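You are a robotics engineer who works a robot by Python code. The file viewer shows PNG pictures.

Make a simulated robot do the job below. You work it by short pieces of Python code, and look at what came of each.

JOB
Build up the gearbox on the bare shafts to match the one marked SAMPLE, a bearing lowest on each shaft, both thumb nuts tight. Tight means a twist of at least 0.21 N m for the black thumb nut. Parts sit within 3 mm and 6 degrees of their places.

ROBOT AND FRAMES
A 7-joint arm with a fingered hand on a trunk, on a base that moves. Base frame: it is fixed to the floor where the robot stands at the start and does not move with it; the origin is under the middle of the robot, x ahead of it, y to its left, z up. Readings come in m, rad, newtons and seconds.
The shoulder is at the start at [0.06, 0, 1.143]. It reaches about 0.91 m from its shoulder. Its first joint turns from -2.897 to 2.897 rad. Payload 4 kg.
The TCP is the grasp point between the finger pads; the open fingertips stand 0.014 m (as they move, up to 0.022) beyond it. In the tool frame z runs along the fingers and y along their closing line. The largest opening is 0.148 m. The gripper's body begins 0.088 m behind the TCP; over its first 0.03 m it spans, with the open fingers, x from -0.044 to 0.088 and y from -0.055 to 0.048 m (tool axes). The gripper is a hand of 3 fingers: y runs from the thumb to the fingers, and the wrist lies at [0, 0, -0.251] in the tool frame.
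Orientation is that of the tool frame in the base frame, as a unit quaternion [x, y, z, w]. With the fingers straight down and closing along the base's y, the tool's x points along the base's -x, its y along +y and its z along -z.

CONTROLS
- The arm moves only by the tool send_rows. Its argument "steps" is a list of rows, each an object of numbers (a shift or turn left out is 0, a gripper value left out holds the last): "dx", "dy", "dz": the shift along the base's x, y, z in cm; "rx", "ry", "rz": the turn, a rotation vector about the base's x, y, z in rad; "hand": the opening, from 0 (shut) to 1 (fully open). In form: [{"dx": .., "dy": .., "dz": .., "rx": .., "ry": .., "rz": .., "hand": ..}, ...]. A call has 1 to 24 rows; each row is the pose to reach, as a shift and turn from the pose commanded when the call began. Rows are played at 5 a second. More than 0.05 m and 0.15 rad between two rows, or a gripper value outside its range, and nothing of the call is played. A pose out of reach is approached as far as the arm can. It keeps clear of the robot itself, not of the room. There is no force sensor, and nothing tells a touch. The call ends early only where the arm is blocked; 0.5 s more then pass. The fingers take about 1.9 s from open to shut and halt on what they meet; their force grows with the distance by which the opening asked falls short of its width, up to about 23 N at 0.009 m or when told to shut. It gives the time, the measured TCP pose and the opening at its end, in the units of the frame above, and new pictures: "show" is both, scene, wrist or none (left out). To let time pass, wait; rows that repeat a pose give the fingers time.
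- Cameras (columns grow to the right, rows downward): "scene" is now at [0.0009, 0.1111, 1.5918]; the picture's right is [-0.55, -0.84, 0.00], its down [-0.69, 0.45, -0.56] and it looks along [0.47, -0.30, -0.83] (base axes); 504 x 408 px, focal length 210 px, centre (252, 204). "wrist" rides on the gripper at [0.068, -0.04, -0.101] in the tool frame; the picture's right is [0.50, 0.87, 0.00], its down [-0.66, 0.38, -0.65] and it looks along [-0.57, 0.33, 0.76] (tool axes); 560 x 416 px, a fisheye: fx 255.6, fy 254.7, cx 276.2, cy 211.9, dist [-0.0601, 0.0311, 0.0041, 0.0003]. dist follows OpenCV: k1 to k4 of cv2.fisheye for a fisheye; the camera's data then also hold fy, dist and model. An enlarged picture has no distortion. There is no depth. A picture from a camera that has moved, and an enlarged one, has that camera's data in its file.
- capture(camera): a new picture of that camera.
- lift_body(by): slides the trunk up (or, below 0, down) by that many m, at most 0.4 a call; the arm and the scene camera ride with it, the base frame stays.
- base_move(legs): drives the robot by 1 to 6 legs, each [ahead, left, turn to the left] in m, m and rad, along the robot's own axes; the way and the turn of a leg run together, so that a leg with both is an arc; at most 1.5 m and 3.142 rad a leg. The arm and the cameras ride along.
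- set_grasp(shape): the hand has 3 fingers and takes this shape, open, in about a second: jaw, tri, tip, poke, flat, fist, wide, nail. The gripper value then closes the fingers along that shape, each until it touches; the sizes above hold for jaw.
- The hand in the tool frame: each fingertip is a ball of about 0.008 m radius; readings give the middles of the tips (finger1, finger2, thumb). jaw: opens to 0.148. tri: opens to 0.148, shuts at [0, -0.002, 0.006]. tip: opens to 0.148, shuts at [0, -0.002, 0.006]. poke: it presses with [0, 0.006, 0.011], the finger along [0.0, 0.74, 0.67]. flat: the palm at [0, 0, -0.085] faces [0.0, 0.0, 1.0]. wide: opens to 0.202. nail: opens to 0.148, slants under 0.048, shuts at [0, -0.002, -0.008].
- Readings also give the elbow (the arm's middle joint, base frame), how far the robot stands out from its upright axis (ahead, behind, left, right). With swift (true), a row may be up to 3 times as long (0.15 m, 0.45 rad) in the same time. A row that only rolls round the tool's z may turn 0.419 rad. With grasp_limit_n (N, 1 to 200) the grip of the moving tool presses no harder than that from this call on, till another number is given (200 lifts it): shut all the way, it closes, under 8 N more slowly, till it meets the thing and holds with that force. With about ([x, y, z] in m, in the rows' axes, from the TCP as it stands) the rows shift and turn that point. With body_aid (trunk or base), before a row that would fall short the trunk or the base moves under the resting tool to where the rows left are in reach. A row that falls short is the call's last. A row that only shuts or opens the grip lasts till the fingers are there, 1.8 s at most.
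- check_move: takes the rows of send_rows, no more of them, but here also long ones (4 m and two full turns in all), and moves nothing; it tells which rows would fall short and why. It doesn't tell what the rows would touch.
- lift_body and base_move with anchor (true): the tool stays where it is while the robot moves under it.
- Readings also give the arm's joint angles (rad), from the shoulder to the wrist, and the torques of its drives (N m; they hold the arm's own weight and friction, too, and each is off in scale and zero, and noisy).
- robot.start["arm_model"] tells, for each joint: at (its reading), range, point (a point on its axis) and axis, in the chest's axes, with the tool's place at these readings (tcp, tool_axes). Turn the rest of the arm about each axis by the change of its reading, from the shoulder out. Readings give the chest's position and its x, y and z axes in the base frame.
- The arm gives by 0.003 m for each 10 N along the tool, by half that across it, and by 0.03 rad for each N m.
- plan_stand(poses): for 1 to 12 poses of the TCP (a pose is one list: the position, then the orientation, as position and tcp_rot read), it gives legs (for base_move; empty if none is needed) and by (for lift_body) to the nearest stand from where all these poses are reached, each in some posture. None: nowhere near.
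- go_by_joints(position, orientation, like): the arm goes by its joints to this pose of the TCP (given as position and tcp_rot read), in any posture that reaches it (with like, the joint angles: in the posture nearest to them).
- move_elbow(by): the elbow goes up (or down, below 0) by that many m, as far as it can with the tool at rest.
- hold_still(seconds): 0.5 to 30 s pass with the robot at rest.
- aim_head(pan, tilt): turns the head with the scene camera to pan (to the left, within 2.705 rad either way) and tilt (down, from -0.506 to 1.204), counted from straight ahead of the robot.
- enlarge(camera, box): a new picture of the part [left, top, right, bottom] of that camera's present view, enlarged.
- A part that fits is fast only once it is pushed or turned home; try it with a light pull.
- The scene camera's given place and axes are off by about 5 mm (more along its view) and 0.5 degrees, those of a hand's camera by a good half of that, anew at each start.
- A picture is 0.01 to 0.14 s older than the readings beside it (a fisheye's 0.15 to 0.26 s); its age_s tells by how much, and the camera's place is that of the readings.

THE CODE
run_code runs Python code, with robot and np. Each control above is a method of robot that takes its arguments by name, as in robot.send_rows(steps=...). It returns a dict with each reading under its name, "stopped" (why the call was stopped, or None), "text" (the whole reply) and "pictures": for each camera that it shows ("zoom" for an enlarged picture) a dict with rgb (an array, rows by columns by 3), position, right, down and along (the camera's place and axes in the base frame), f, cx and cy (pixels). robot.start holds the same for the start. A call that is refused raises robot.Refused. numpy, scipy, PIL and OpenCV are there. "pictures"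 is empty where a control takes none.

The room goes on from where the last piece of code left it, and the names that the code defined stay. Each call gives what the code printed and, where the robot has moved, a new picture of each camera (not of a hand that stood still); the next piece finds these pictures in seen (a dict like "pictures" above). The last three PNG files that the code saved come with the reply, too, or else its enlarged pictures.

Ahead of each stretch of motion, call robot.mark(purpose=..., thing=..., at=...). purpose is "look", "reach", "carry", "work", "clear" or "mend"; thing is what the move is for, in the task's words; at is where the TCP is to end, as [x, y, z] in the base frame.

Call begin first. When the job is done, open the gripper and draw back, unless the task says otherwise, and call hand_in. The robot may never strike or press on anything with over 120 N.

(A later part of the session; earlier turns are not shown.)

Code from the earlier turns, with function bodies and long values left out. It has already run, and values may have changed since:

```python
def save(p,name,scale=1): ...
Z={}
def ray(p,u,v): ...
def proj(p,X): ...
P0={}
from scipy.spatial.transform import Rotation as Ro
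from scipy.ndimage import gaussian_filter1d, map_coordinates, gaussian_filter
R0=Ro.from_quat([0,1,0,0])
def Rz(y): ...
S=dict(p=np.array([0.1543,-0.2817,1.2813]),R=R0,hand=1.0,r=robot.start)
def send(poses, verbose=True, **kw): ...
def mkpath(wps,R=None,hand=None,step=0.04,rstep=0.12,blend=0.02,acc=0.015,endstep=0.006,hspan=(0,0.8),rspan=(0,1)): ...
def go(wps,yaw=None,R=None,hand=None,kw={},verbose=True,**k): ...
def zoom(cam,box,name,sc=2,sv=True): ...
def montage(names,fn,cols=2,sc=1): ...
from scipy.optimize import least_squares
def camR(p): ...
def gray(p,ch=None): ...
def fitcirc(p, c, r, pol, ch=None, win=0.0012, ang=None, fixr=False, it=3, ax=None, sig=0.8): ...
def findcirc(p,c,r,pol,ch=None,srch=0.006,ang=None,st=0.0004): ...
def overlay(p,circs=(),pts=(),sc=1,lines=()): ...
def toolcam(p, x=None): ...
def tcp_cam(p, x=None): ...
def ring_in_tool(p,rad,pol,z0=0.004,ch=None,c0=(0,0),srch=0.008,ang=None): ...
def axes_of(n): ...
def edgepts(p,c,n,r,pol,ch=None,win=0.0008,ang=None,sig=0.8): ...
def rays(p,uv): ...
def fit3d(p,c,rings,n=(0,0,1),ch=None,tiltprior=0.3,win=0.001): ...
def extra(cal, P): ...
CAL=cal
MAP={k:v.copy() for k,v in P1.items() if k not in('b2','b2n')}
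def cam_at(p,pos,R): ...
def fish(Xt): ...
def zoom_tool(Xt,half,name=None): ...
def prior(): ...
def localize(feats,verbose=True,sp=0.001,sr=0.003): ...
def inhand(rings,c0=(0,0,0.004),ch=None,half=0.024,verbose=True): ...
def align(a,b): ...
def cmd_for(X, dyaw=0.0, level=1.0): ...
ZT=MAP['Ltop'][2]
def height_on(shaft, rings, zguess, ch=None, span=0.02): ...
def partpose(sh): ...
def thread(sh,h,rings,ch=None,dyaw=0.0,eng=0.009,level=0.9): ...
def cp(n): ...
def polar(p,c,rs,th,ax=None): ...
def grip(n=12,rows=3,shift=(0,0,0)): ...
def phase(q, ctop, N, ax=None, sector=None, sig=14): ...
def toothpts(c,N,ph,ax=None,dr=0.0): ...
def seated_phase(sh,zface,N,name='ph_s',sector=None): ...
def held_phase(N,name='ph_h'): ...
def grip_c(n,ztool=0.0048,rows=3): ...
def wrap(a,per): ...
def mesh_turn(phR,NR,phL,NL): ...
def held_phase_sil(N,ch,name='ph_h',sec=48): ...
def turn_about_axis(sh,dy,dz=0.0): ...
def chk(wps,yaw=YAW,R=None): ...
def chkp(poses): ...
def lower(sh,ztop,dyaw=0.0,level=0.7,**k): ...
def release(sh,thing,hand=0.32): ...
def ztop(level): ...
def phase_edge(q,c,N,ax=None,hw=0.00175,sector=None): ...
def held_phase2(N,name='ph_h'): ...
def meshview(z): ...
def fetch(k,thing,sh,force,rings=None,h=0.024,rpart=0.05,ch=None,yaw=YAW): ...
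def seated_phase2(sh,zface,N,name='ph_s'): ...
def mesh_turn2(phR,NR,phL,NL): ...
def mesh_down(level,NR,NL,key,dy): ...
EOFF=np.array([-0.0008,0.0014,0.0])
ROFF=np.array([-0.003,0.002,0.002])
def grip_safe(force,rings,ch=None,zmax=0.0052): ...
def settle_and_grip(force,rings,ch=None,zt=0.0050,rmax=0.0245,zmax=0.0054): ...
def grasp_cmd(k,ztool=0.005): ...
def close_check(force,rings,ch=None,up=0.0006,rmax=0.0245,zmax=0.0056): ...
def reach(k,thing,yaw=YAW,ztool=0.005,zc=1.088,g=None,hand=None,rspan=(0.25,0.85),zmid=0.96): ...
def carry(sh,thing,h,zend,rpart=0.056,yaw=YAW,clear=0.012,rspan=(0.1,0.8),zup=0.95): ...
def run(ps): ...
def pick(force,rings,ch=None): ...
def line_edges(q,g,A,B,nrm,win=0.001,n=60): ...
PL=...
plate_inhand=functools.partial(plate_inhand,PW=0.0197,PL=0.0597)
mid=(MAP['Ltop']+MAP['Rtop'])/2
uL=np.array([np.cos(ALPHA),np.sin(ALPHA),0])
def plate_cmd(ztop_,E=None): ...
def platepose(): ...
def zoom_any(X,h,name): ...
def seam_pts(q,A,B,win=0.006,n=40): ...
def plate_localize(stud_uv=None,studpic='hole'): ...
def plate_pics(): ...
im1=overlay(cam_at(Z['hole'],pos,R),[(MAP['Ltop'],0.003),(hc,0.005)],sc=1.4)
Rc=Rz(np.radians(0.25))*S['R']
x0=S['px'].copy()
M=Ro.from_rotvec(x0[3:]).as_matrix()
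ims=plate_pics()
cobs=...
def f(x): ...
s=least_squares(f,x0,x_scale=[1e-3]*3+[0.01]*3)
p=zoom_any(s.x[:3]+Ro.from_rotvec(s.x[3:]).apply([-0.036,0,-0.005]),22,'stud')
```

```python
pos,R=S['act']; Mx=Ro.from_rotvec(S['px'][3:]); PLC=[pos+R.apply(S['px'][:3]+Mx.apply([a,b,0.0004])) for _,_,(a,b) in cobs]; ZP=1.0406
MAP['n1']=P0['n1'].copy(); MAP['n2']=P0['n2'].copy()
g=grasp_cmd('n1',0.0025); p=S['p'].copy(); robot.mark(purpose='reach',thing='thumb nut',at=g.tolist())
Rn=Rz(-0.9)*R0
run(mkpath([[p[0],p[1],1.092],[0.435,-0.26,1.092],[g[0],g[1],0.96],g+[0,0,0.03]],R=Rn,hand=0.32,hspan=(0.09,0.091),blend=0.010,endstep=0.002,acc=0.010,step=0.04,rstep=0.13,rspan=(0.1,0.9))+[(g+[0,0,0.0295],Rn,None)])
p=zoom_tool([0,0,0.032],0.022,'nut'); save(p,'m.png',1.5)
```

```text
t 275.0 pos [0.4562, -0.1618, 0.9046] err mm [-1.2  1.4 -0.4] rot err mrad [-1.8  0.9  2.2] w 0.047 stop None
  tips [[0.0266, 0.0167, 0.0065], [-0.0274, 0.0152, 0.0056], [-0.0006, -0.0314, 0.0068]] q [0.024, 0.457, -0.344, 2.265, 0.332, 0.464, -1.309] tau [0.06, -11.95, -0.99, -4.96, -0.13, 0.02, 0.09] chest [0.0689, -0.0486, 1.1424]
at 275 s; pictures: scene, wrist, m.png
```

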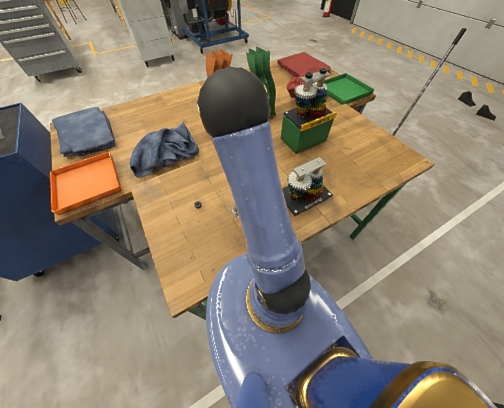

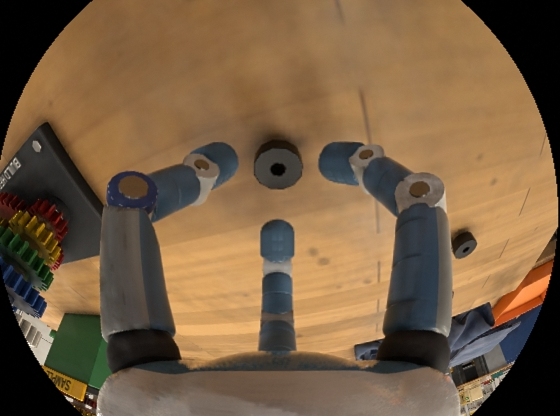

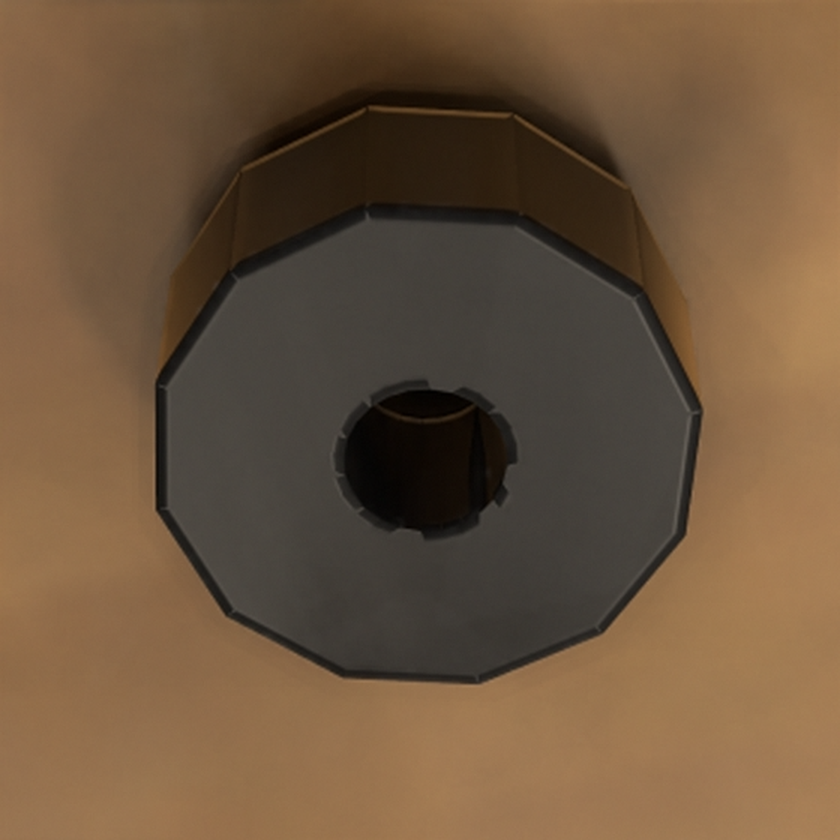

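```python
AP=0.0135
def nut_fit(q,c0,n0=(0,0,1),ap=None,srch=0.008,verbose=True,tiltw=0.15):
    ap=ap or AP; g=gaussian_filter(gray(q),0.8)
    c=findcirc(q,c0,0.0043,1,srch=srch) if srch else np.array(c0,float)
    x=np.r_[c,n0[0]/n0[2],n0[1]/n0[2],0.0]
    def geom(x):
        ex,ey=axes_of([x[3],x[4],1]); t=x[5]+np.arange(12)*np.pi/6
        return np.outer(np.cos(t),ex)+np.outer(np.sin(t),ey),np.outer(-np.sin(t),ex)+np.outer(np.cos(t),ey)
    def smp(X): uv=proj(q,X); return map_coordinates(g,[uv[...,1]-.5,uv[...,0]-.5],order=1,mode='nearest')
    s=np.linspace(-0.0028,0.0028,9)
    best=None; vd=(c-q['position'])/np.linalg.norm(c-q['position'])
    for dd in np.arange(-0.005,0.0051,0.001):
        for dx in(-0.0004,0,0.0004):
            for dy in(-0.0004,0,0.0004):
                for ph in np.arange(0,30,2.5):
                    y=x.copy(); y[:3]+=vd*dd+[dx,dy,0]; y[5]=np.radians(ph); N,T=geom(y); B=y[:3]+N[:,None]*ap+T[:,None]*s[None,:,None]
                    d=smp(B-N[:,None]*0.00025)-smp(B+N[:,None]*0.00025); sc=np.mean(np.sign(d)*np.sqrt(np.abs(d)))
                    if best is None or sc>best[0]: best=(sc,y)
    x=best[1]
    for it in range(3):
        N,T=geom(x); w=0.0006 if it==0 else 0.00035; ts=np.linspace(-w,w,31)
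        B=(x[:3]+N[:,None]*ap+T[:,None]*s[None,:,None]).reshape(-1,3); NN=np.repeat(N,9,0); I=smp(B[:,None]+NN[:,None]*ts[None,:,None])
        G=-gaussian_filter1d(np.gradient(I,axis=1),1.2,axis=1); j=G[:,2:-2].argmax(1)+2; i=np.arange(len(B)); a,b,cc=G[i,j-1],G[i,j],G[i,j+1]
        off=np.clip(0.5*(a-cc)/np.minimum(a-2*b+cc,-1e-9),-1,1); d=rays(q,proj(q,B+NN*(ts[j]+off*(ts[1]-ts[0]))[:,None])); wt=np.clip(b/np.percentile(b,65),0,1)
        def f(x):
            nn=np.array([x[3],x[4],1]); X=q['position']+d*(((x[:3]-q['position'])@nn)/(d@nn))[:,None]-x[:3]
            return np.r_[((X*np.repeat(geom(x)[0],9,0)).sum(1)-ap)*wt*1e3,x[3:5]*tiltw]
        x=least_squares(f,x,loss='cauchy',f_scale=0.05,x_scale=[1e-3]*3+[0.01]*3).x
    res=np.abs(f(x)[:-2])[wt>0.4]; nn=np.array([x[3],x[4],1]); nn/=np.linalg.norm(nn); N,T=geom(x)
    if verbose: print('nut',(x[:3]*1e3).round(2),'tilt',np.degrees(nn[:2]).round(2),'phase',round(np.degrees(x[5])%30,1),'res',np.median(res).round(3),'n',(res<0.08).sum())
    im=overlay(q,pts=list(x[:3]+N*ap+T*ap*np.tan(np.pi/12))+[x[:3]])
    return x[:3],nn,x[5],im
def nut_inhand(c0=None,srch=0.008,verbose=True):
    c0=np.array([0,0,0.0025]) if c0 is None else c0
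    p=zoom_tool(c0,0.022,'inhand'); c,n,ph,im=nut_fit(toolcam(p),c0,srch=srch,verbose=verbose); S['c'],S['n'],S['nph']=c,n,ph; return im
im0=nut_inhand(np.array([0,0,0.032]))
localize(['bolt2','bolt3','bolt1']); print(S['act'][0]+S['act'][1].apply(S['c']),MAP['n1'])
c=S['c']; g=S['p']+S['R'].apply([c[0],c[1],0]); g[2]=S['p'][2]-(c[2]-0.002)
assert np.linalg.norm(c[:2])<0.004 and abs(c[2]-0.032)<0.004
run(mkpath([g+[0,0,0.0005]],endstep=0.002,acc=0.004,step=0.012)+[(g,S['R'],None)])
im1=nut_inhand(); montage([im0,im1],'m.png')
```

```text
nut [ 2.48 -1.05 24.99] tilt [0.22 0.36] phase 2.8 res 0.01 n 102
bolt2 0.02; 
 actual-cmd mm [-1.11  1.9  -0.69] mrad [-1.9  1.5  1.1] sd [0.51 0.92 0.73 2.84 2.93 2.69]
[ 0.45388836 -0.16007343  0.87932848] [ 0.45590543 -0.16140983  0.87400715]
Traceback (most recent call last):
  File "code109", line 39, in <module>
    assert np.linalg.norm(c[:2])<0.004 and abs(c[2]-0.032)<0.004
           ^^^^^^^^^^^^^^^^^^^^^^^^^^^^^^^^^^^^^^^^^^^^^^^^^^^^^
AssertionError
at 275 s; pictures: 1005_zoom.png, 1006_zoom.png, 1007_zoom.png
```

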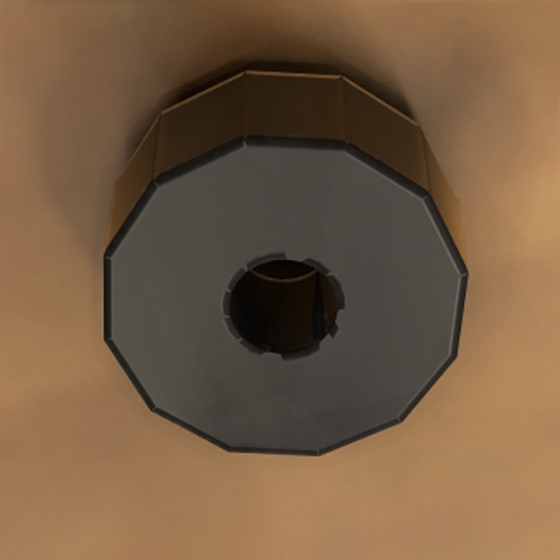

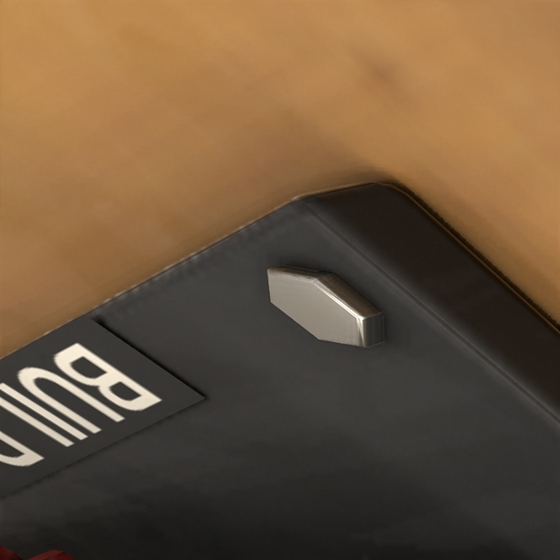

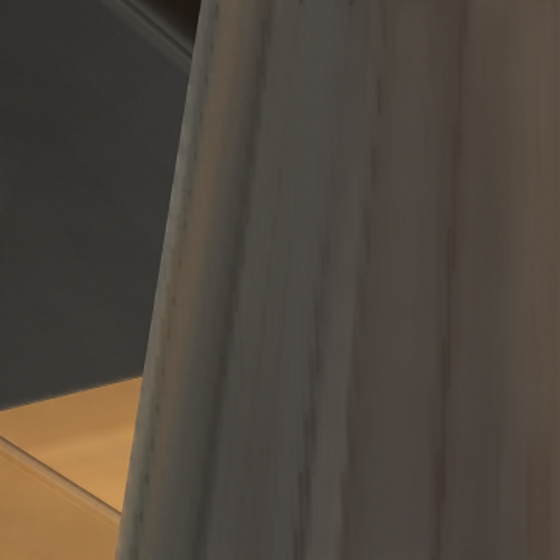

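```python
AP=0.01409
im0=nut_inhand(np.array([0,0,0.0305])); print(S['act'][0]+S['act'][1].apply(S['c']),MAP['n1'])
c=S['c']; g=S['p']+S['R'].apply([c[0],c[1],0]); g[2]=S['p'][2]-(c[2]-0.002)
assert np.linalg.norm(c[:2])<0.004 and abs(c[2]-0.031)<0.003
run(mkpath([g+[0,0,0.0005]],endstep=0.002,acc=0.004,step=0.012)+[(g,S['R'],None)])
im1=nut_inhand(); montage([im0,im1],'m.png')
```

```text
nut [-0.32  0.63 30.39] tilt [0.22 0.34] phase 2.8 res 0.009 n 102
[ 0.45694556 -0.16123033  0.87392861] [ 0.45590543 -0.16140983  0.87400715]
t 276.2 pos [0.4562, -0.1624, 0.8765] err mm [-1.9  0.7 -0.1] rot err mrad [-1.8  0.9  4.9] w 0.047 stop None
  tips [[0.0266, 0.0167, 0.0065], [-0.0274, 0.0152, 0.0056], [-0.0006, -0.0314, 0.0068]] q [0.077, 0.536, -0.283, 2.262, 0.377, 0.387, -1.349] tau [0.48, -12.24, -0.69, -4.0, 0.01, -0.14, 0.03] chest [0.0688, -0.0485, 1.1424]
nut [ 0.15 -0.71  2.95] tilt [0.2  0.36] phase 2.8 res 0.008 n 99
at 276 s; pictures: scene, wrist, m.png
```

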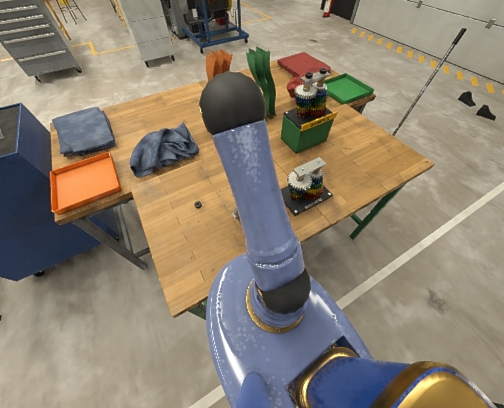

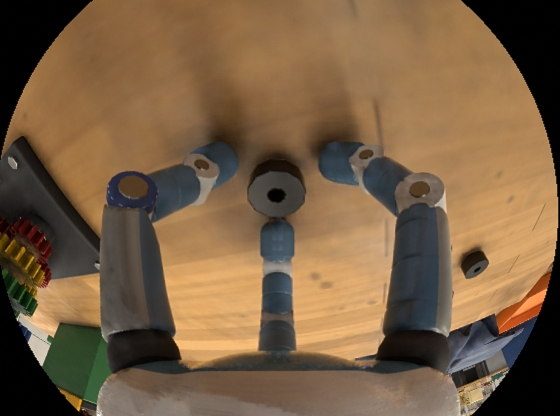

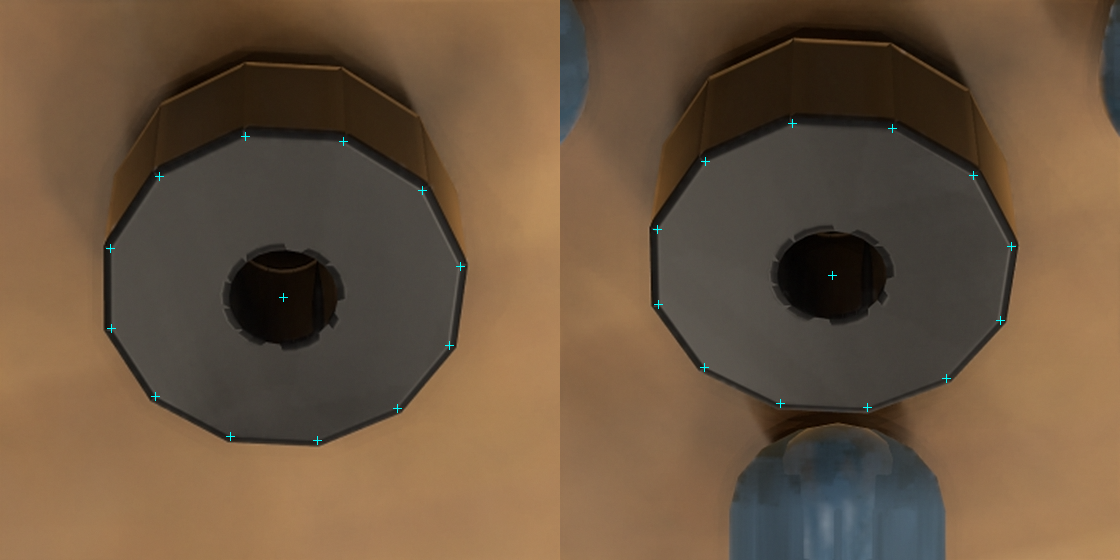

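```python
grip(12,rows=4); im0=nut_inhand(S['c'])
t=np.array(S['r']['fingertips']); rr=np.linalg.norm(t[:,:2]-S['c'][:2],axis=1); print(rr); assert rr.max()<0.025 and S['c'][2]<0.0045
MAP.pop('n1',None)
carry('Ltop','thumb nut',0.016,1.06,rpart=0.02,yaw=0.22,clear=0.026,rspan=(0.08,0.9))
assert S['r']['gripper_width']>0.015
im1=nut_inhand(S['c']); localize(['Ltop','Rtop','bolt1','bolt2','bolt3']); partpose('Ltop'); montage([im0,im1],'m.png')
print(S['r']['joints allow a turn about the tool\'s z of'])
```

```text
t 278.4 pos [0.4563, -0.1625, 0.8766] err mm [-1.8  0.6 -0. ] rot err mrad [-3.6  1.7  4.9] w 0.0257 stop None
  tips [[0.0183, 0.0101, 0.0047], [-0.0167, 0.0106, 0.0047], [-0.0001, -0.0185, 0.0046]] q [0.077, 0.536, -0.283, 2.262, 0.377, 0.387, -1.349] tau [0.33, -12.24, -0.71, -4.3, -0.04, -0.06, 0.06] chest [0.0689, -0.0485, 1.1424]
nut [0.51 0.87 1.48] tilt [0.82 0.43] phase 1.8 res 0.008 n 93
[0.0200453  0.01976973 0.01937638]
t 282.1 pos [0.4094, -0.3683, 1.0984] err mm [-1.2  1.1  1.6] rot err mrad [-6.  -0.7  2.4] w 0.0257 stop None
  tips [[0.0183, 0.0101, 0.0047], [-0.0167, 0.0106, 0.0047], [-0.0001, -0.0185, 0.0046]] q [0.417, 0.274, -0.513, 1.789, 0.147, 1.11, -2.772] tau [-0.05, -11.35, -0.74, -7.09, -0.15, -0.18, 0.09] chest [0.0688, -0.0486, 1.1423]
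nut [0.42 0.85 1.45] tilt [0.84 0.25] phase 1.7 res 0.018 n 104
Ltop 0.07; Rtop 0.02; bolt2 0.12; 
 actual-cmd mm [-1.37  3.25 -0.04] mrad [-5.2 -0.9  1.4] sd [0.22 0.14 0.36 1.48 1.6  2.07]
part top - axis mm [-0.48  1.85] z 1.0953 tilt [0.82 0.24]
[6.283, -0.175]
at 282 s; pictures: scene, wrist, m.png
```

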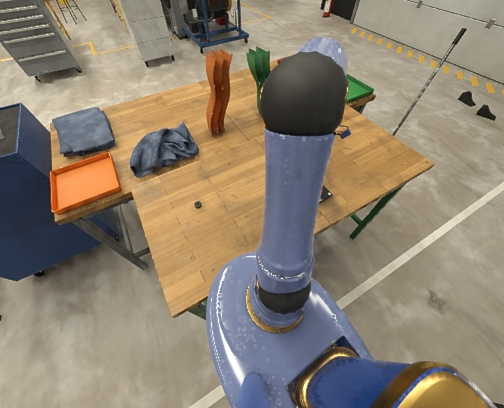

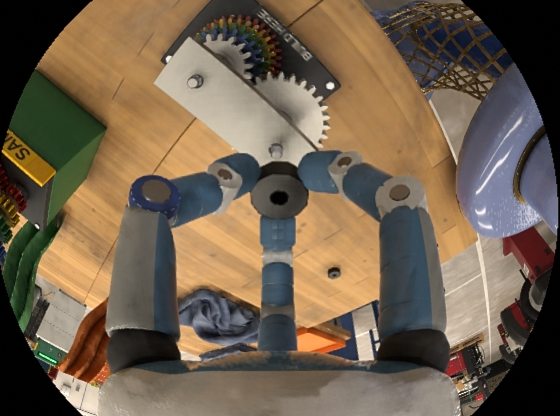

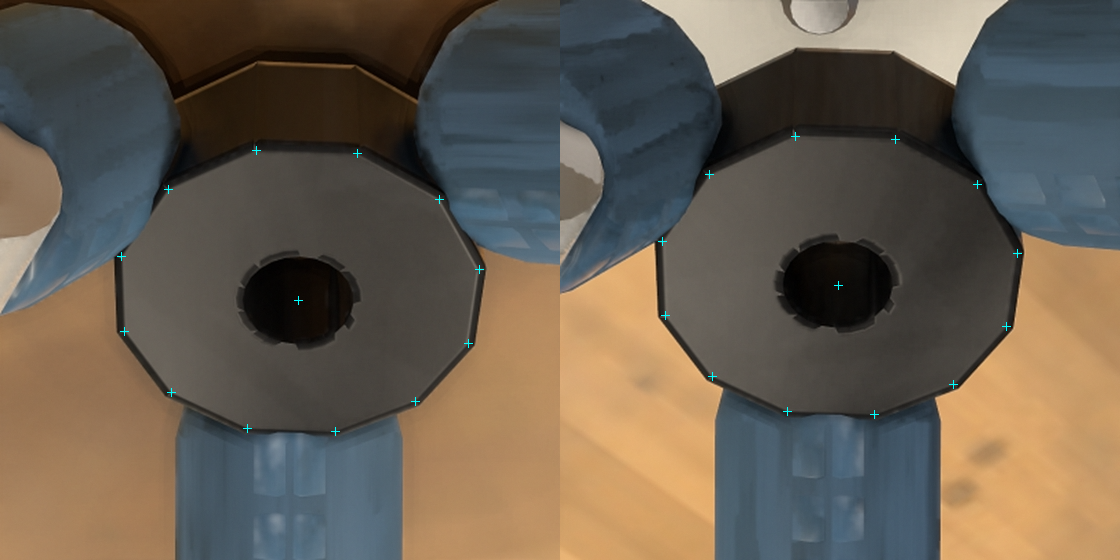

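```python
EOFF0,ROFF0=EOFF.copy(),ROFF.copy()
def keepE():
    global EOFF,ROFF
    EOFF=S['E'][0].copy(); ROFF=S['E'][1].as_rotvec()
keepE()
pc,Rc=cmd_for([*MAP['Ltop'][:2],ZT+0.0185],level=0.8)
run(mkpath([pc+[0,0,0.012],pc+[0,0,0.0005]],R=Rc,blend=0.002,endstep=0.002,acc=0.003,step=0.01,rspan=(0,0.6))+[(pc,Rc,None)])
im1=nut_inhand(S['c'],srch=0.003); localize(['Rtop','bolt1','bolt2']); partpose('Ltop'); im1.save('m.png')
```

```text
t 283.5 pos [0.41, -0.3705, 1.0712] err mm [-1.1  0.7  1.4] rot err mrad [-3.5 -4.7  2.5] w 0.0256 stop None
  tips [[0.0183, 0.0101, 0.0047], [-0.0167, 0.0106, 0.0047], [-0.0001, -0.0185, 0.0046]] q [0.442, 0.309, -0.499, 1.833, 0.185, 1.033, -2.808] tau [0.89, -10.77, -0.71, -6.94, 0.03, -0.17, 0.0] chest [0.0688, -0.0486, 1.1423]
nut [0.26 0.85 1.81] tilt [ 0.63 -0.07] phase 1.7 res 0.018 n 102
Rtop 0.01; bolt2 0.06; 
 actual-cmd mm [-0.9   3.23 -0.21] mrad [-4.3 -3.1  0.2] sd [0.38 0.18 0.65 1.98 2.26 2.65]
part top - axis mm [0.64 0.01] z 1.0678 tilt [-0.23  0.27]
at 284 s; pictures: scene, wrist, m.png
```

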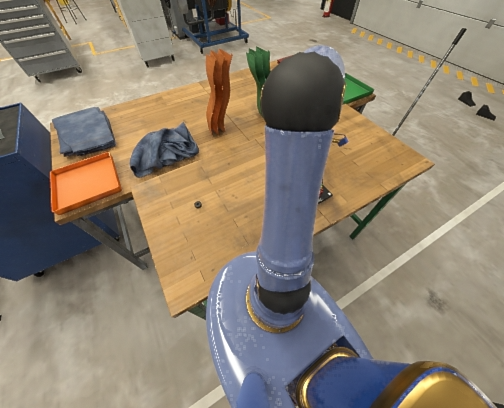

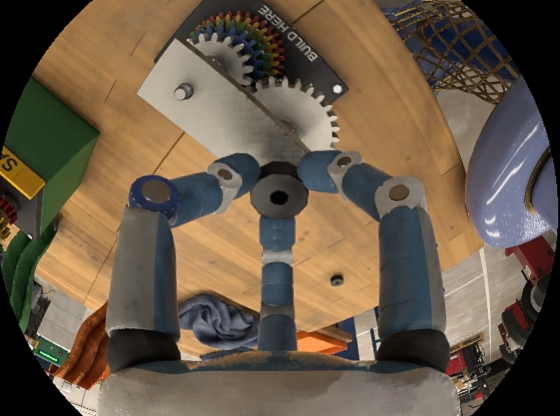

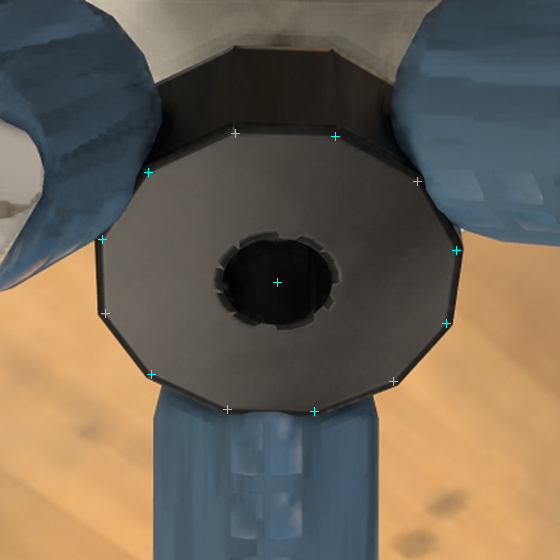

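```python
keepE()
robot.mark(purpose='work',thing='thumb nut',at=[*MAP['Ltop'][:2],1.058])
pc,Rc=cmd_for([*MAP['Ltop'][:2],1.0625],level=0.5)
send([(pc+[0,0,dz],Rc,None) for dz in (0.004,0.0025,0.001,0.0)])
im1=nut_inhand(S['c'],srch=0.003); localize(['Rtop','bolt1','bolt2'],sp=0.0015); partpose('Ltop'); im1.save('m.png')
```

```text
t 284.8 pos [0.4102, -0.3698, 1.0661] err mm [-0.2  1.5  1.6] rot err mrad [-3.9 -6.5  2.5] w 0.0256 stop None
  tips [[0.0175, 0.0101, 0.0051], [-0.0182, 0.0097, 0.0051], [-0.0001, -0.0185, 0.0046]] q [0.447, 0.316, -0.496, 1.845, 0.19, 1.018, -2.815] tau [0.92, -11.7, -1.63, -6.61, -0.46, -0.12, 0.09] chest [0.0691, -0.0485, 1.1423]
nut [0.37 0.89 1.47] tilt [0.15 0.25] phase 1.7 res 0.021 n 103
Rtop 0.0; bolt2 0.02; 
 actual-cmd mm [-0.26  3.15 -0.48] mrad [-4.3 -3.9 -0.1] sd [0.42 0.18 0.73 2.11 2.38 2.59]
part top - axis mm [ 0.51 -0.06] z 1.0626 tilt [-0.57 -0.28]
at 285 s; pictures: scene, wrist, m.png
```

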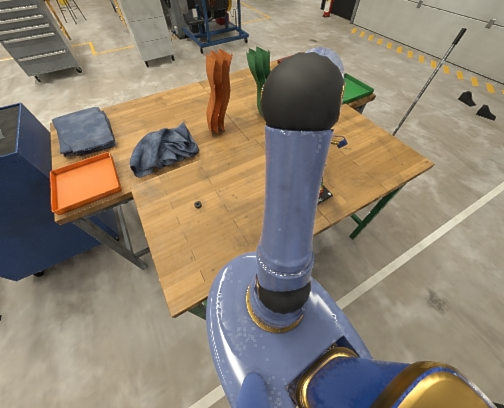

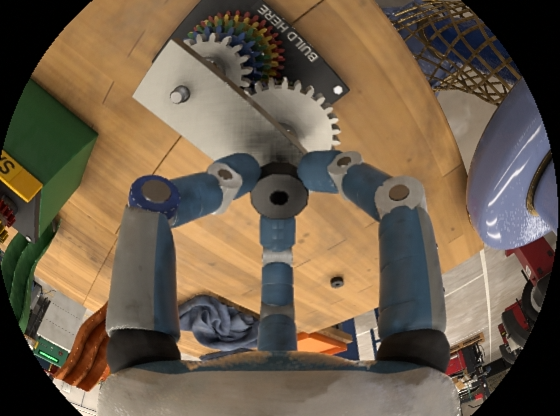

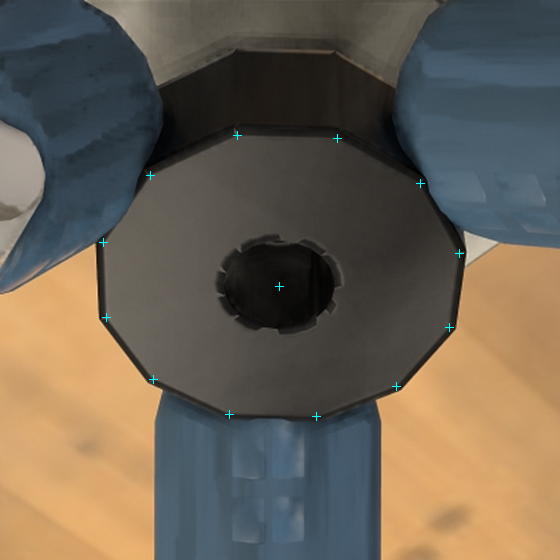

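```python
A7=np.array([0.00095,-0.00054,0])
def screw_rows(ang,dz,step,z_first=0.0,hand=None,ecc=None):
    e=(np.r_[S['c'][:2],0]-A7) if ecc is None else ecc
    ax=S['p']+S['R'].apply(e); n=int(np.ceil(abs(ang)/step+1.0)); 
    v=np.minimum(1,np.minimum(np.arange(n)+0.6,n-np.arange(n)-0.4)/1.2); u=np.cumsum(v)/v.sum(); out=[]
    while abs(ang)*np.diff(np.r_[0,u]).max()>step:
        n+=1; v=np.minimum(1,np.minimum(np.arange(n)+0.6,n-np.arange(n)-0.4)/1.2); u=np.cumsum(v)/v.sum()
    for i,ui in enumerate(u):
        R=Rz(-ang*ui)*S['R']; out.append((ax-R.apply(e)+[0,0,dz*ui+z_first*min(1,(i+1)/2)],R,hand))
    return out
def plate_z():
    # height of the plate's top under the hand, from its outline
    pass
ps=screw_rows(2.8,-0.0006,0.145,z_first=-0.0012); print(len(ps))
r=run(ps)
keepE(); im1=nut_inhand(S['c'],srch=0.004); localize(['Rtop','bolt1','bolt2','bolt3'],sp=0.002,sr=0.004); partpose('Ltop'); im1.save('m.png')
```

```text
21
t 289.4 pos [0.4096, -0.3674, 1.0614] err mm [-0.8  0.8 -1.3] rot err mrad [3.8 2.  1.7] w 0.0241 stop None
  tips [[0.0175, 0.0101, 0.0051], [-0.018, 0.0107, 0.0053], [0.0007, -0.0179, 0.0062]] q [0.0, 0.497, -1.086, 1.841, 0.48, 1.101, -0.253] tau [0.56, -11.51, -3.29, -7.15, -0.22, -0.19, 0.04] chest [0.069, -0.0487, 1.1427]
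nut [0.04 1.17 2.62] tilt [ 0.78 -0.23] phase 1.3 res 0.011 n 88
bolt2 0.11; bolt3 0.1; 
 actual-cmd mm [-3.3   2.38 -0.45] mrad [-4.8 -1.3  6.5] sd [0.81 0.72 0.69 3.76 4.13 2.39]
part top - axis mm [-1.35  0.41] z 1.0597 tilt [-0.21  0.15]
at 289 s; pictures: scene, wrist, m.png
```

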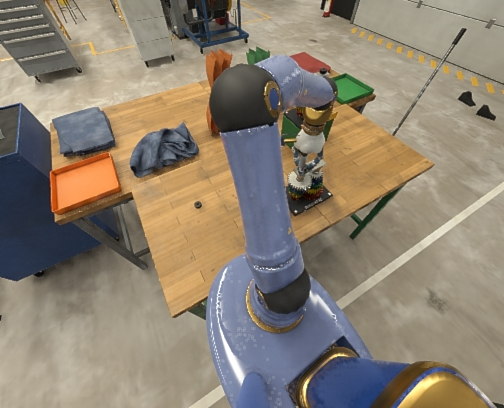

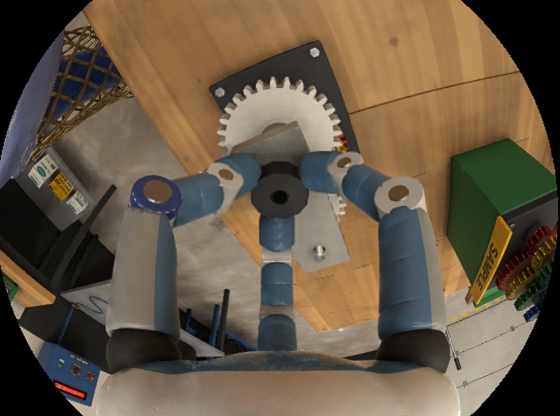

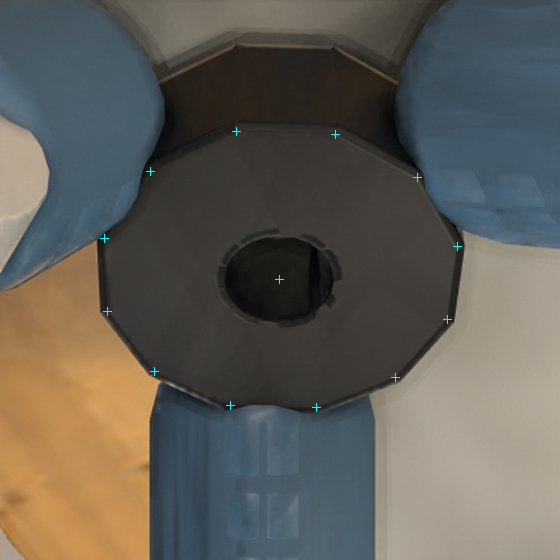

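```python
def plate_local(verbose=True):
    # refine the hand's pose on the bridge plate's outline and the other stud (heights only need the plate's size)
    pos,R=S['act']; c=np.array([mid[0]+0.0005,mid[1],ZP-0.0004]); ex=uL; ey=np.array([-uL[1],uL[0],0]); Ls=[]
    pics=[zoom_tool(R.inv().apply(c+ex*s*0.042-pos),0.034,'pe%d'%i) for i,s in enumerate((1,-1))]
    ims=[]
    for p,s in zip(pics,(1,-1)):
        if p is None: continue
        ims.append(overlay(cam_at(p,pos,R),pts=[c+ex*s*0.06+ey*0.02,c+ex*s*0.06-ey*0.02,MAP['Ltop'],MAP['Rtop']]))
    return ims
ims=plate_local(); zoom('scene',[285,145,335,200],'scp',sv=False); montage(ims+['scp'],'m.png',cols=3)
```

```text
at 289 s; pictures: m.png
```

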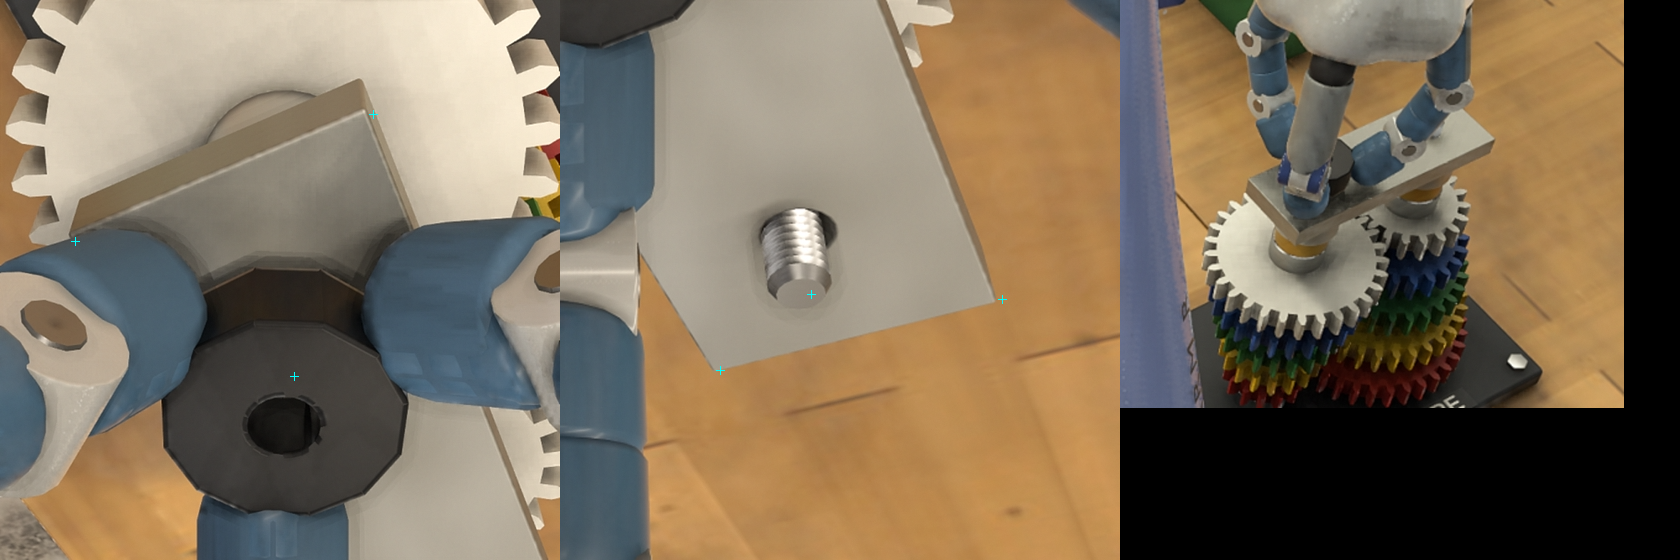

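```python
a=robot.capture(camera='wrist')['pictures']['wrist']
from PIL import Image
Image.fromarray(a['rgb']).resize((1120,832)).save('w_now.png')
z=robot.enlarge(camera='scene',box=[285,145,335,200])['pictures']['zoom']
Image.fromarray(z['rgb']).save('s_now.png')
```

```text
at 289 s; pictures: w_now.png, s_now.png
```

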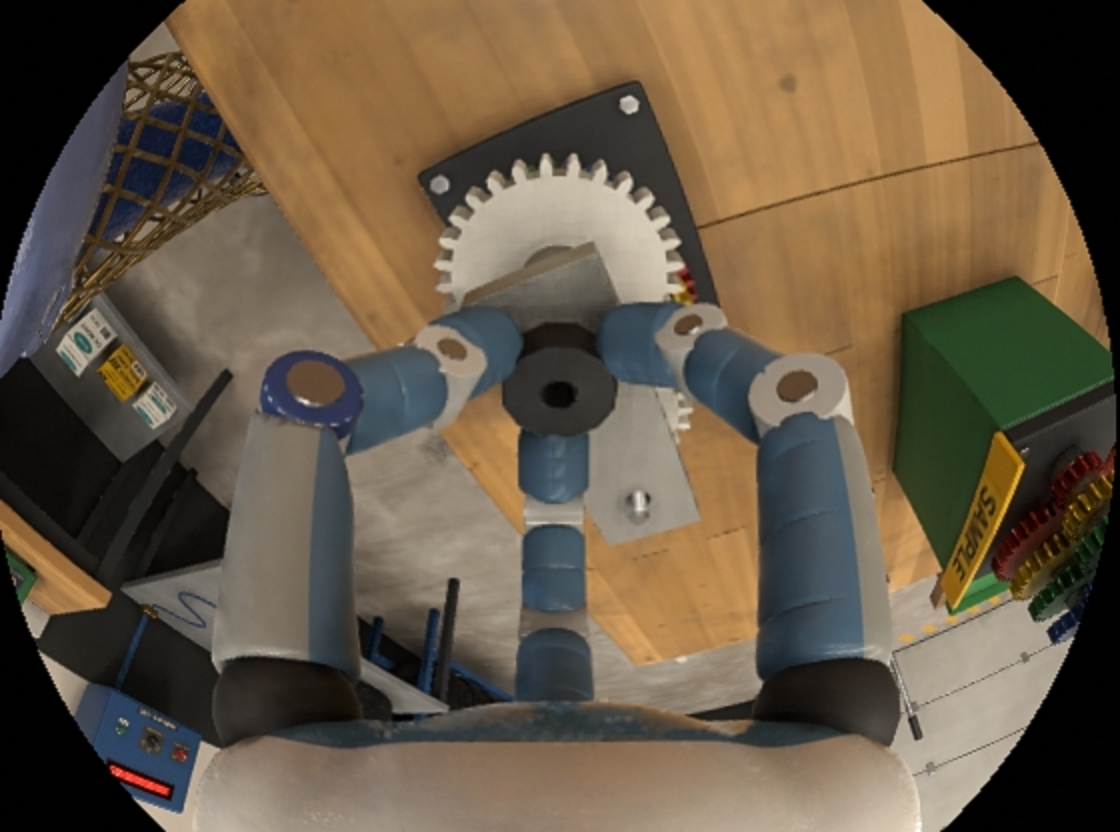

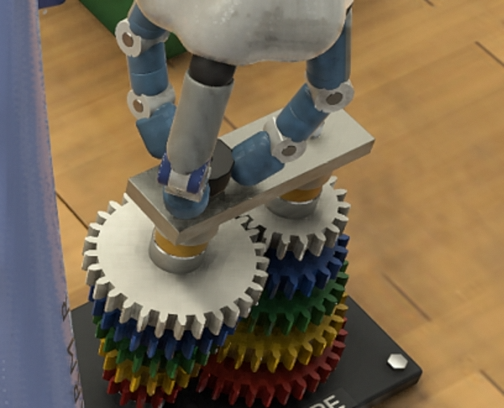

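```python
print(A7)
robot.mark(purpose='work',thing='thumb nut',at=[0.409,-0.367,1.060])
ps=screw_rows(3.0,-0.0016,0.145,z_first=-0.0008); print(len(ps))
r=send(ps)
im=nut_inhand(S['c'],srch=0.003); localize(['Rtop','bolt1','bolt2','bolt3']); partpose('Ltop')
im.save('nut1.png')
z=robot.enlarge(camera='scene',box=[285,145,335,200])['pictures']['zoom']
Image.fromarray(z['rgb']).save('s_now.png')
```

```text
[ 0.00095 -0.00054  0.     ]
22
t 294.2 pos [0.4113, -0.3701, 1.0608] err mm [0.3 2.  0.5] rot err mrad [-2.7 -6.7  1.1] w 0.0249 stop None
  tips [[0.0175, 0.0101, 0.0051], [-0.0183, 0.0097, 0.0037], [0.0007, -0.0179, 0.0062]] q [-0.136, 1.005, -1.621, 1.838, 1.023, 1.478, 2.32] tau [1.58, -11.22, -5.96, -4.35, -0.1, -0.71, 0.09] chest [0.0702, -0.0491, 1.1432]
nut [-0.49  1.13  1.5 ] tilt [0.75 0.2 ] phase 1.0 res 0.008 n 106
Rtop 0.02; 
 actual-cmd mm [ 0.95  4.52 -0.26] mrad [-4.4 -4.   0.5] sd [0.3  0.11 1.   3.   3.   2.98]
part top - axis mm [2.45 0.91] z 1.0586 tilt [0.14 0.04]
at 294 s; pictures: scene, wrist, nut1.png, s_now.png
```

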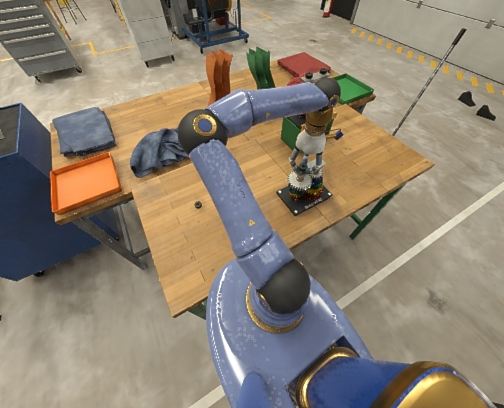

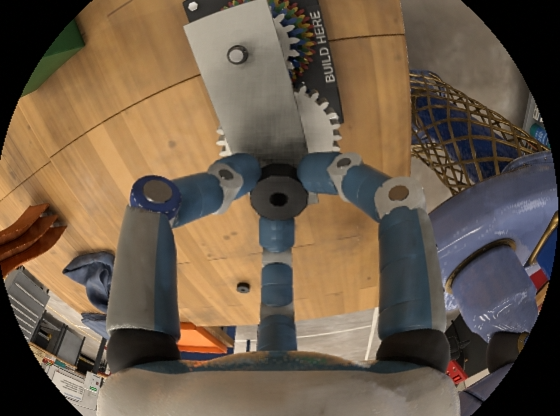

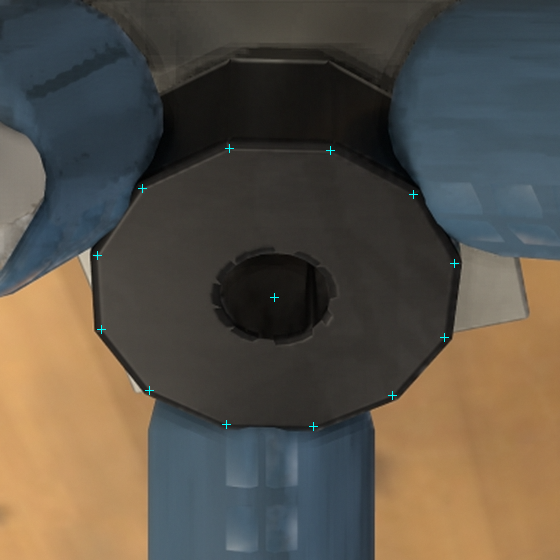

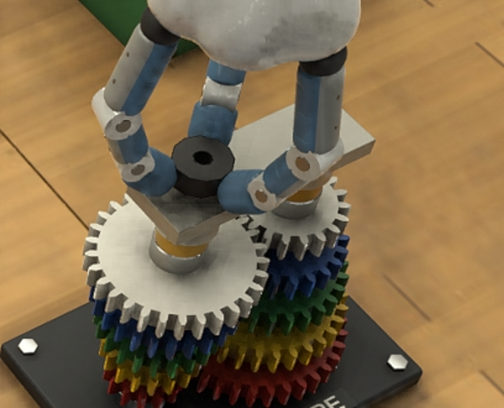

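```python
print(CAL.keys(), PL, mid, uL, PLC if 'PLC' in globals() else None)
p=zoom('scene',[298,154,326,177],'sn1',sv=False)
c=np.array([mid[0]+0.0009,mid[1],ZP]); ex=uL; ey=np.array([-uL[1],uL[0],0])
cor=[c+ex*a*0.06+ey*b*0.02 for a in(1,-1) for b in (1,-1)]
im=overlay(p,pts=cor+[MAP['Rtop'],np.r_[MAP['Ltop'][:2],1.0562]],sc=2); im.save('sn1.png'); print(p['rgb'].shape,p['f'],p['position'])
```

```text
dict_keys(['w', 's']) 0.0598 [ 0.40713875 -0.40321611  1.04982007] [0.05468414 0.9985037  0.        ] [array([ 0.43132704, -0.34434739,  1.04021057]), array([ 0.39138829, -0.34213595,  1.04013452]), array([ 0.38475366, -0.4619523 ,  1.04028709]), array([ 0.42469241, -0.46416375,  1.04036313])]
(408, 504, 3) 3355.6 [0.0701 0.0622 1.5923]
at 294 s; pictures: sn1.png
```

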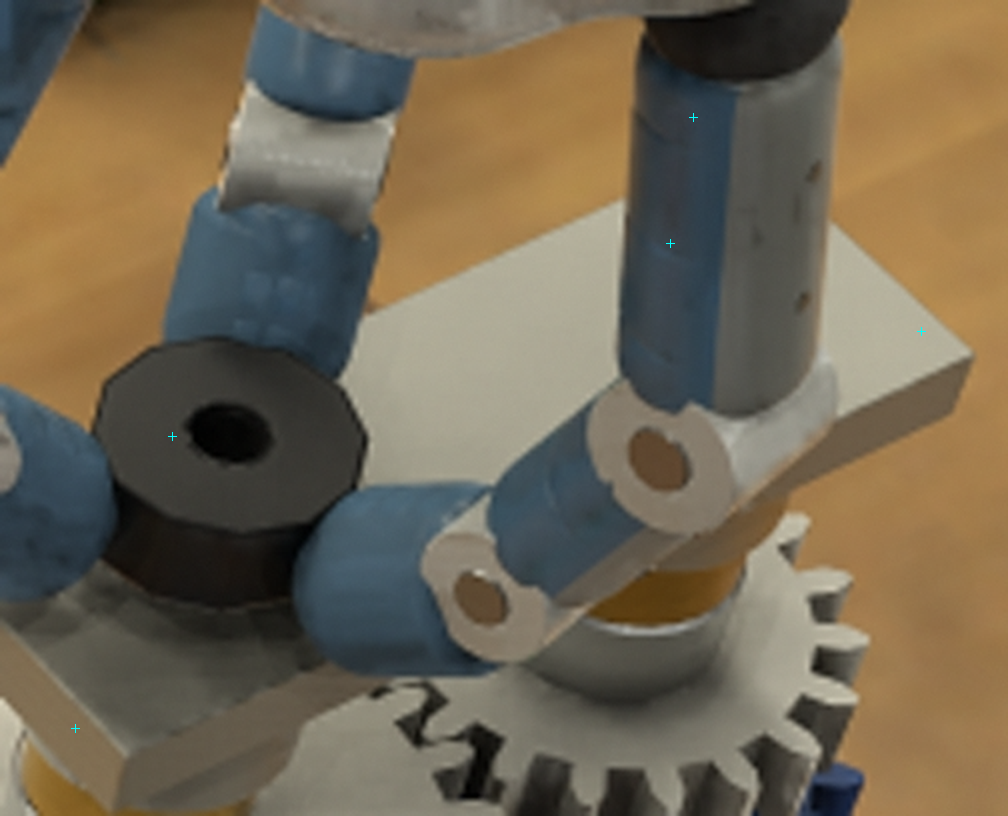

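```python
def edge_pts(q,A,B,Nn,n=40,w=0.0012,pol=None):
    g=gaussian_filter(gray(q),1.0); t=np.linspace(0.03,0.97,n); P=A+np.outer(t,B-A); ts=np.linspace(-w,w,41)
    uv=proj(q,P[:,None]+ts[None,:,None]*Nn); I=map_coordinates(g,[uv[...,1]-.5,uv[...,0]-.5],order=1,mode='nearest')
    G=gaussian_filter1d(np.gradient(I,axis=1),1.2,axis=1); G=np.abs(G) if pol is None else G*pol
    j=G[:,2:-2].argmax(1)+2; i=np.arange(n); a,b,c=G[i,j-1],G[i,j],G[i,j+1]; off=np.clip(0.5*(a-c)/np.minimum(a-2*b+c,-1e-9),-1,1)
    U=proj(q,P+(ts[j]+off*(ts[1]-ts[0]))[:,None]*Nn); ins=(U[:,0]>3)&(U[:,0]<q['rgb'].shape[1]-3)&(U[:,1]>3)&(U[:,1]<q['rgb'].shape[0]-3)
    return U[ins],b[ins]
def rotcam(p,rv):
    q=dict(p); M=Ro.from_rotvec(rv)
    for k in('right','down','along'): q[k]=M.apply(np.array(p[k]))
    q['position']=np.array(p['position']); return q
p=zoom('scene',[293,152,329,181],'sn1',sv=False)
print(proj(p,np.array(PLC)))
save(p,'sn1.png',2)
```

```text
[[-16.95386015 229.18314729]
 [ 77.94600526 331.61891568]
 [448.36744794 157.55568315]
 [348.41553467  63.74717062]]
at 294 s; pictures: sn1.png
```

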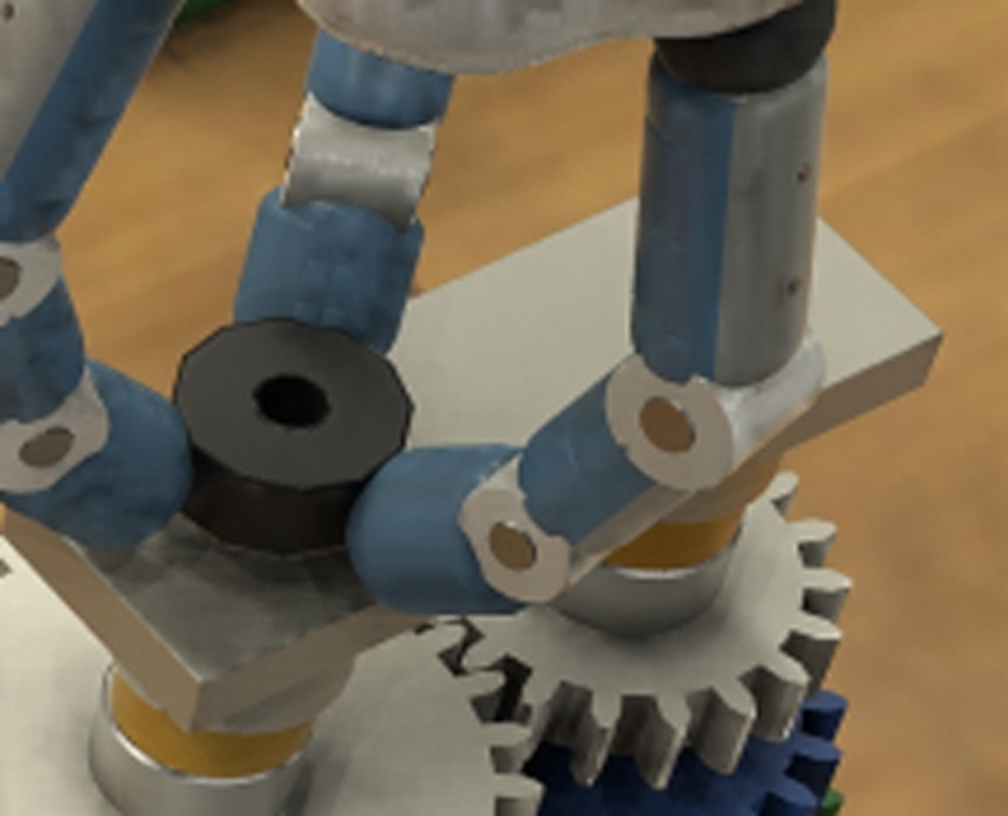

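```python
def scene_nut(sh,box,name='sn',rv0=None,z0=1.058,show=True):
    p=zoom('scene',box,name,sv=False); C=np.array(PLC)+[0,0,0.0003]
    rv=S.get('srv',np.zeros(3)) if rv0 is None else rv0
    cen=C.mean(0)
    for it in range(2):
        q=rotcam(p,rv); obs=[]
        for i in range(4):
            A,B=C[i],C[(i+1)%4]; N=np.cross(B-A,[0,0,1.]); N/=np.linalg.norm(N); N*=np.sign(N@((A+B)/2-cen))
            U,b=edge_pts(q,A,B,N,n=40 if np.linalg.norm(B-A)<0.06 else 100,w=0.001 if it==0 else 0.0006); obs.append((A,N,U,b))
        def f(x):
            qq=rotcam(p,x[0]*np.array(p['right'])+x[1]*np.array(p['down'])); out=[]
            for A,N,U,b in obs:
                if len(U)==0: continue
                d=rays(qq,U); X=qq['position']+d*((A[2]-qq['position'][2])/d[:,2])[:,None]; out+=list(((X-A)@N)*1e3*np.clip(b/1.0,0,1))
            return np.array(out)
        s=least_squares(f,[rv@np.array(p['right']),rv@np.array(p['down'])],loss='cauchy',f_scale=0.1,x_scale=1e-3); rv=s.x[0]*np.array(p['right'])+s.x[1]*np.array(p['down'])
    q=rotcam(p,rv); S['srv']=rv
    c=np.r_[MAP[sh][:2],z0]; c=findcirc(q,c,0.0043,1,srch=0.006); c,r,res,qq=fitcirc(q,c,0.0043,1,win=0.001)
    o,d=ray(q,*proj(q,c)); t=((MAP[sh][:2]-o[:2])@d[:2])/(d[:2]@d[:2]); X=o+d*t
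    print('scene: nut top z',X[2].round(5),'side mm',((X-MAP[sh])[:2]*1e3).round(2),'r',round(r*1e3,2),'q',qq,'inl',(np.abs(f(s.x))<0.15).sum())
    if show: overlay(q,circs=[(c,r)],pts=list(C)+[MAP['Ltop'],MAP['Rtop']],sc=2).save(name+'.png')
    return X,q
s0=least_squares(lambda x:(proj(rotcam(p,x[0]*np.array(p['right'])+x[1]*np.array(p['down'])),np.array(PLC)[[1,2]]+[0,0,0.0003])-np.array([[199,683],[943,333]])/2).ravel(),[0,0],x_scale=1e-3)
S['srv']=s0.x[0]*np.array(p['right'])+s0.x[1]*np.array(p['down']); print(s0.fun)
X,q=scene_nut('Ltop',[293,152,329,181])
```

```text
[ 0.19045164 -0.1752116  -0.17256604  0.16613603]
scene: nut top z 1.06066 side mm [0.35 0.28] r 4.47 q 0.6833333333333333 inl 191
at 294 s; pictures: sn.png
```

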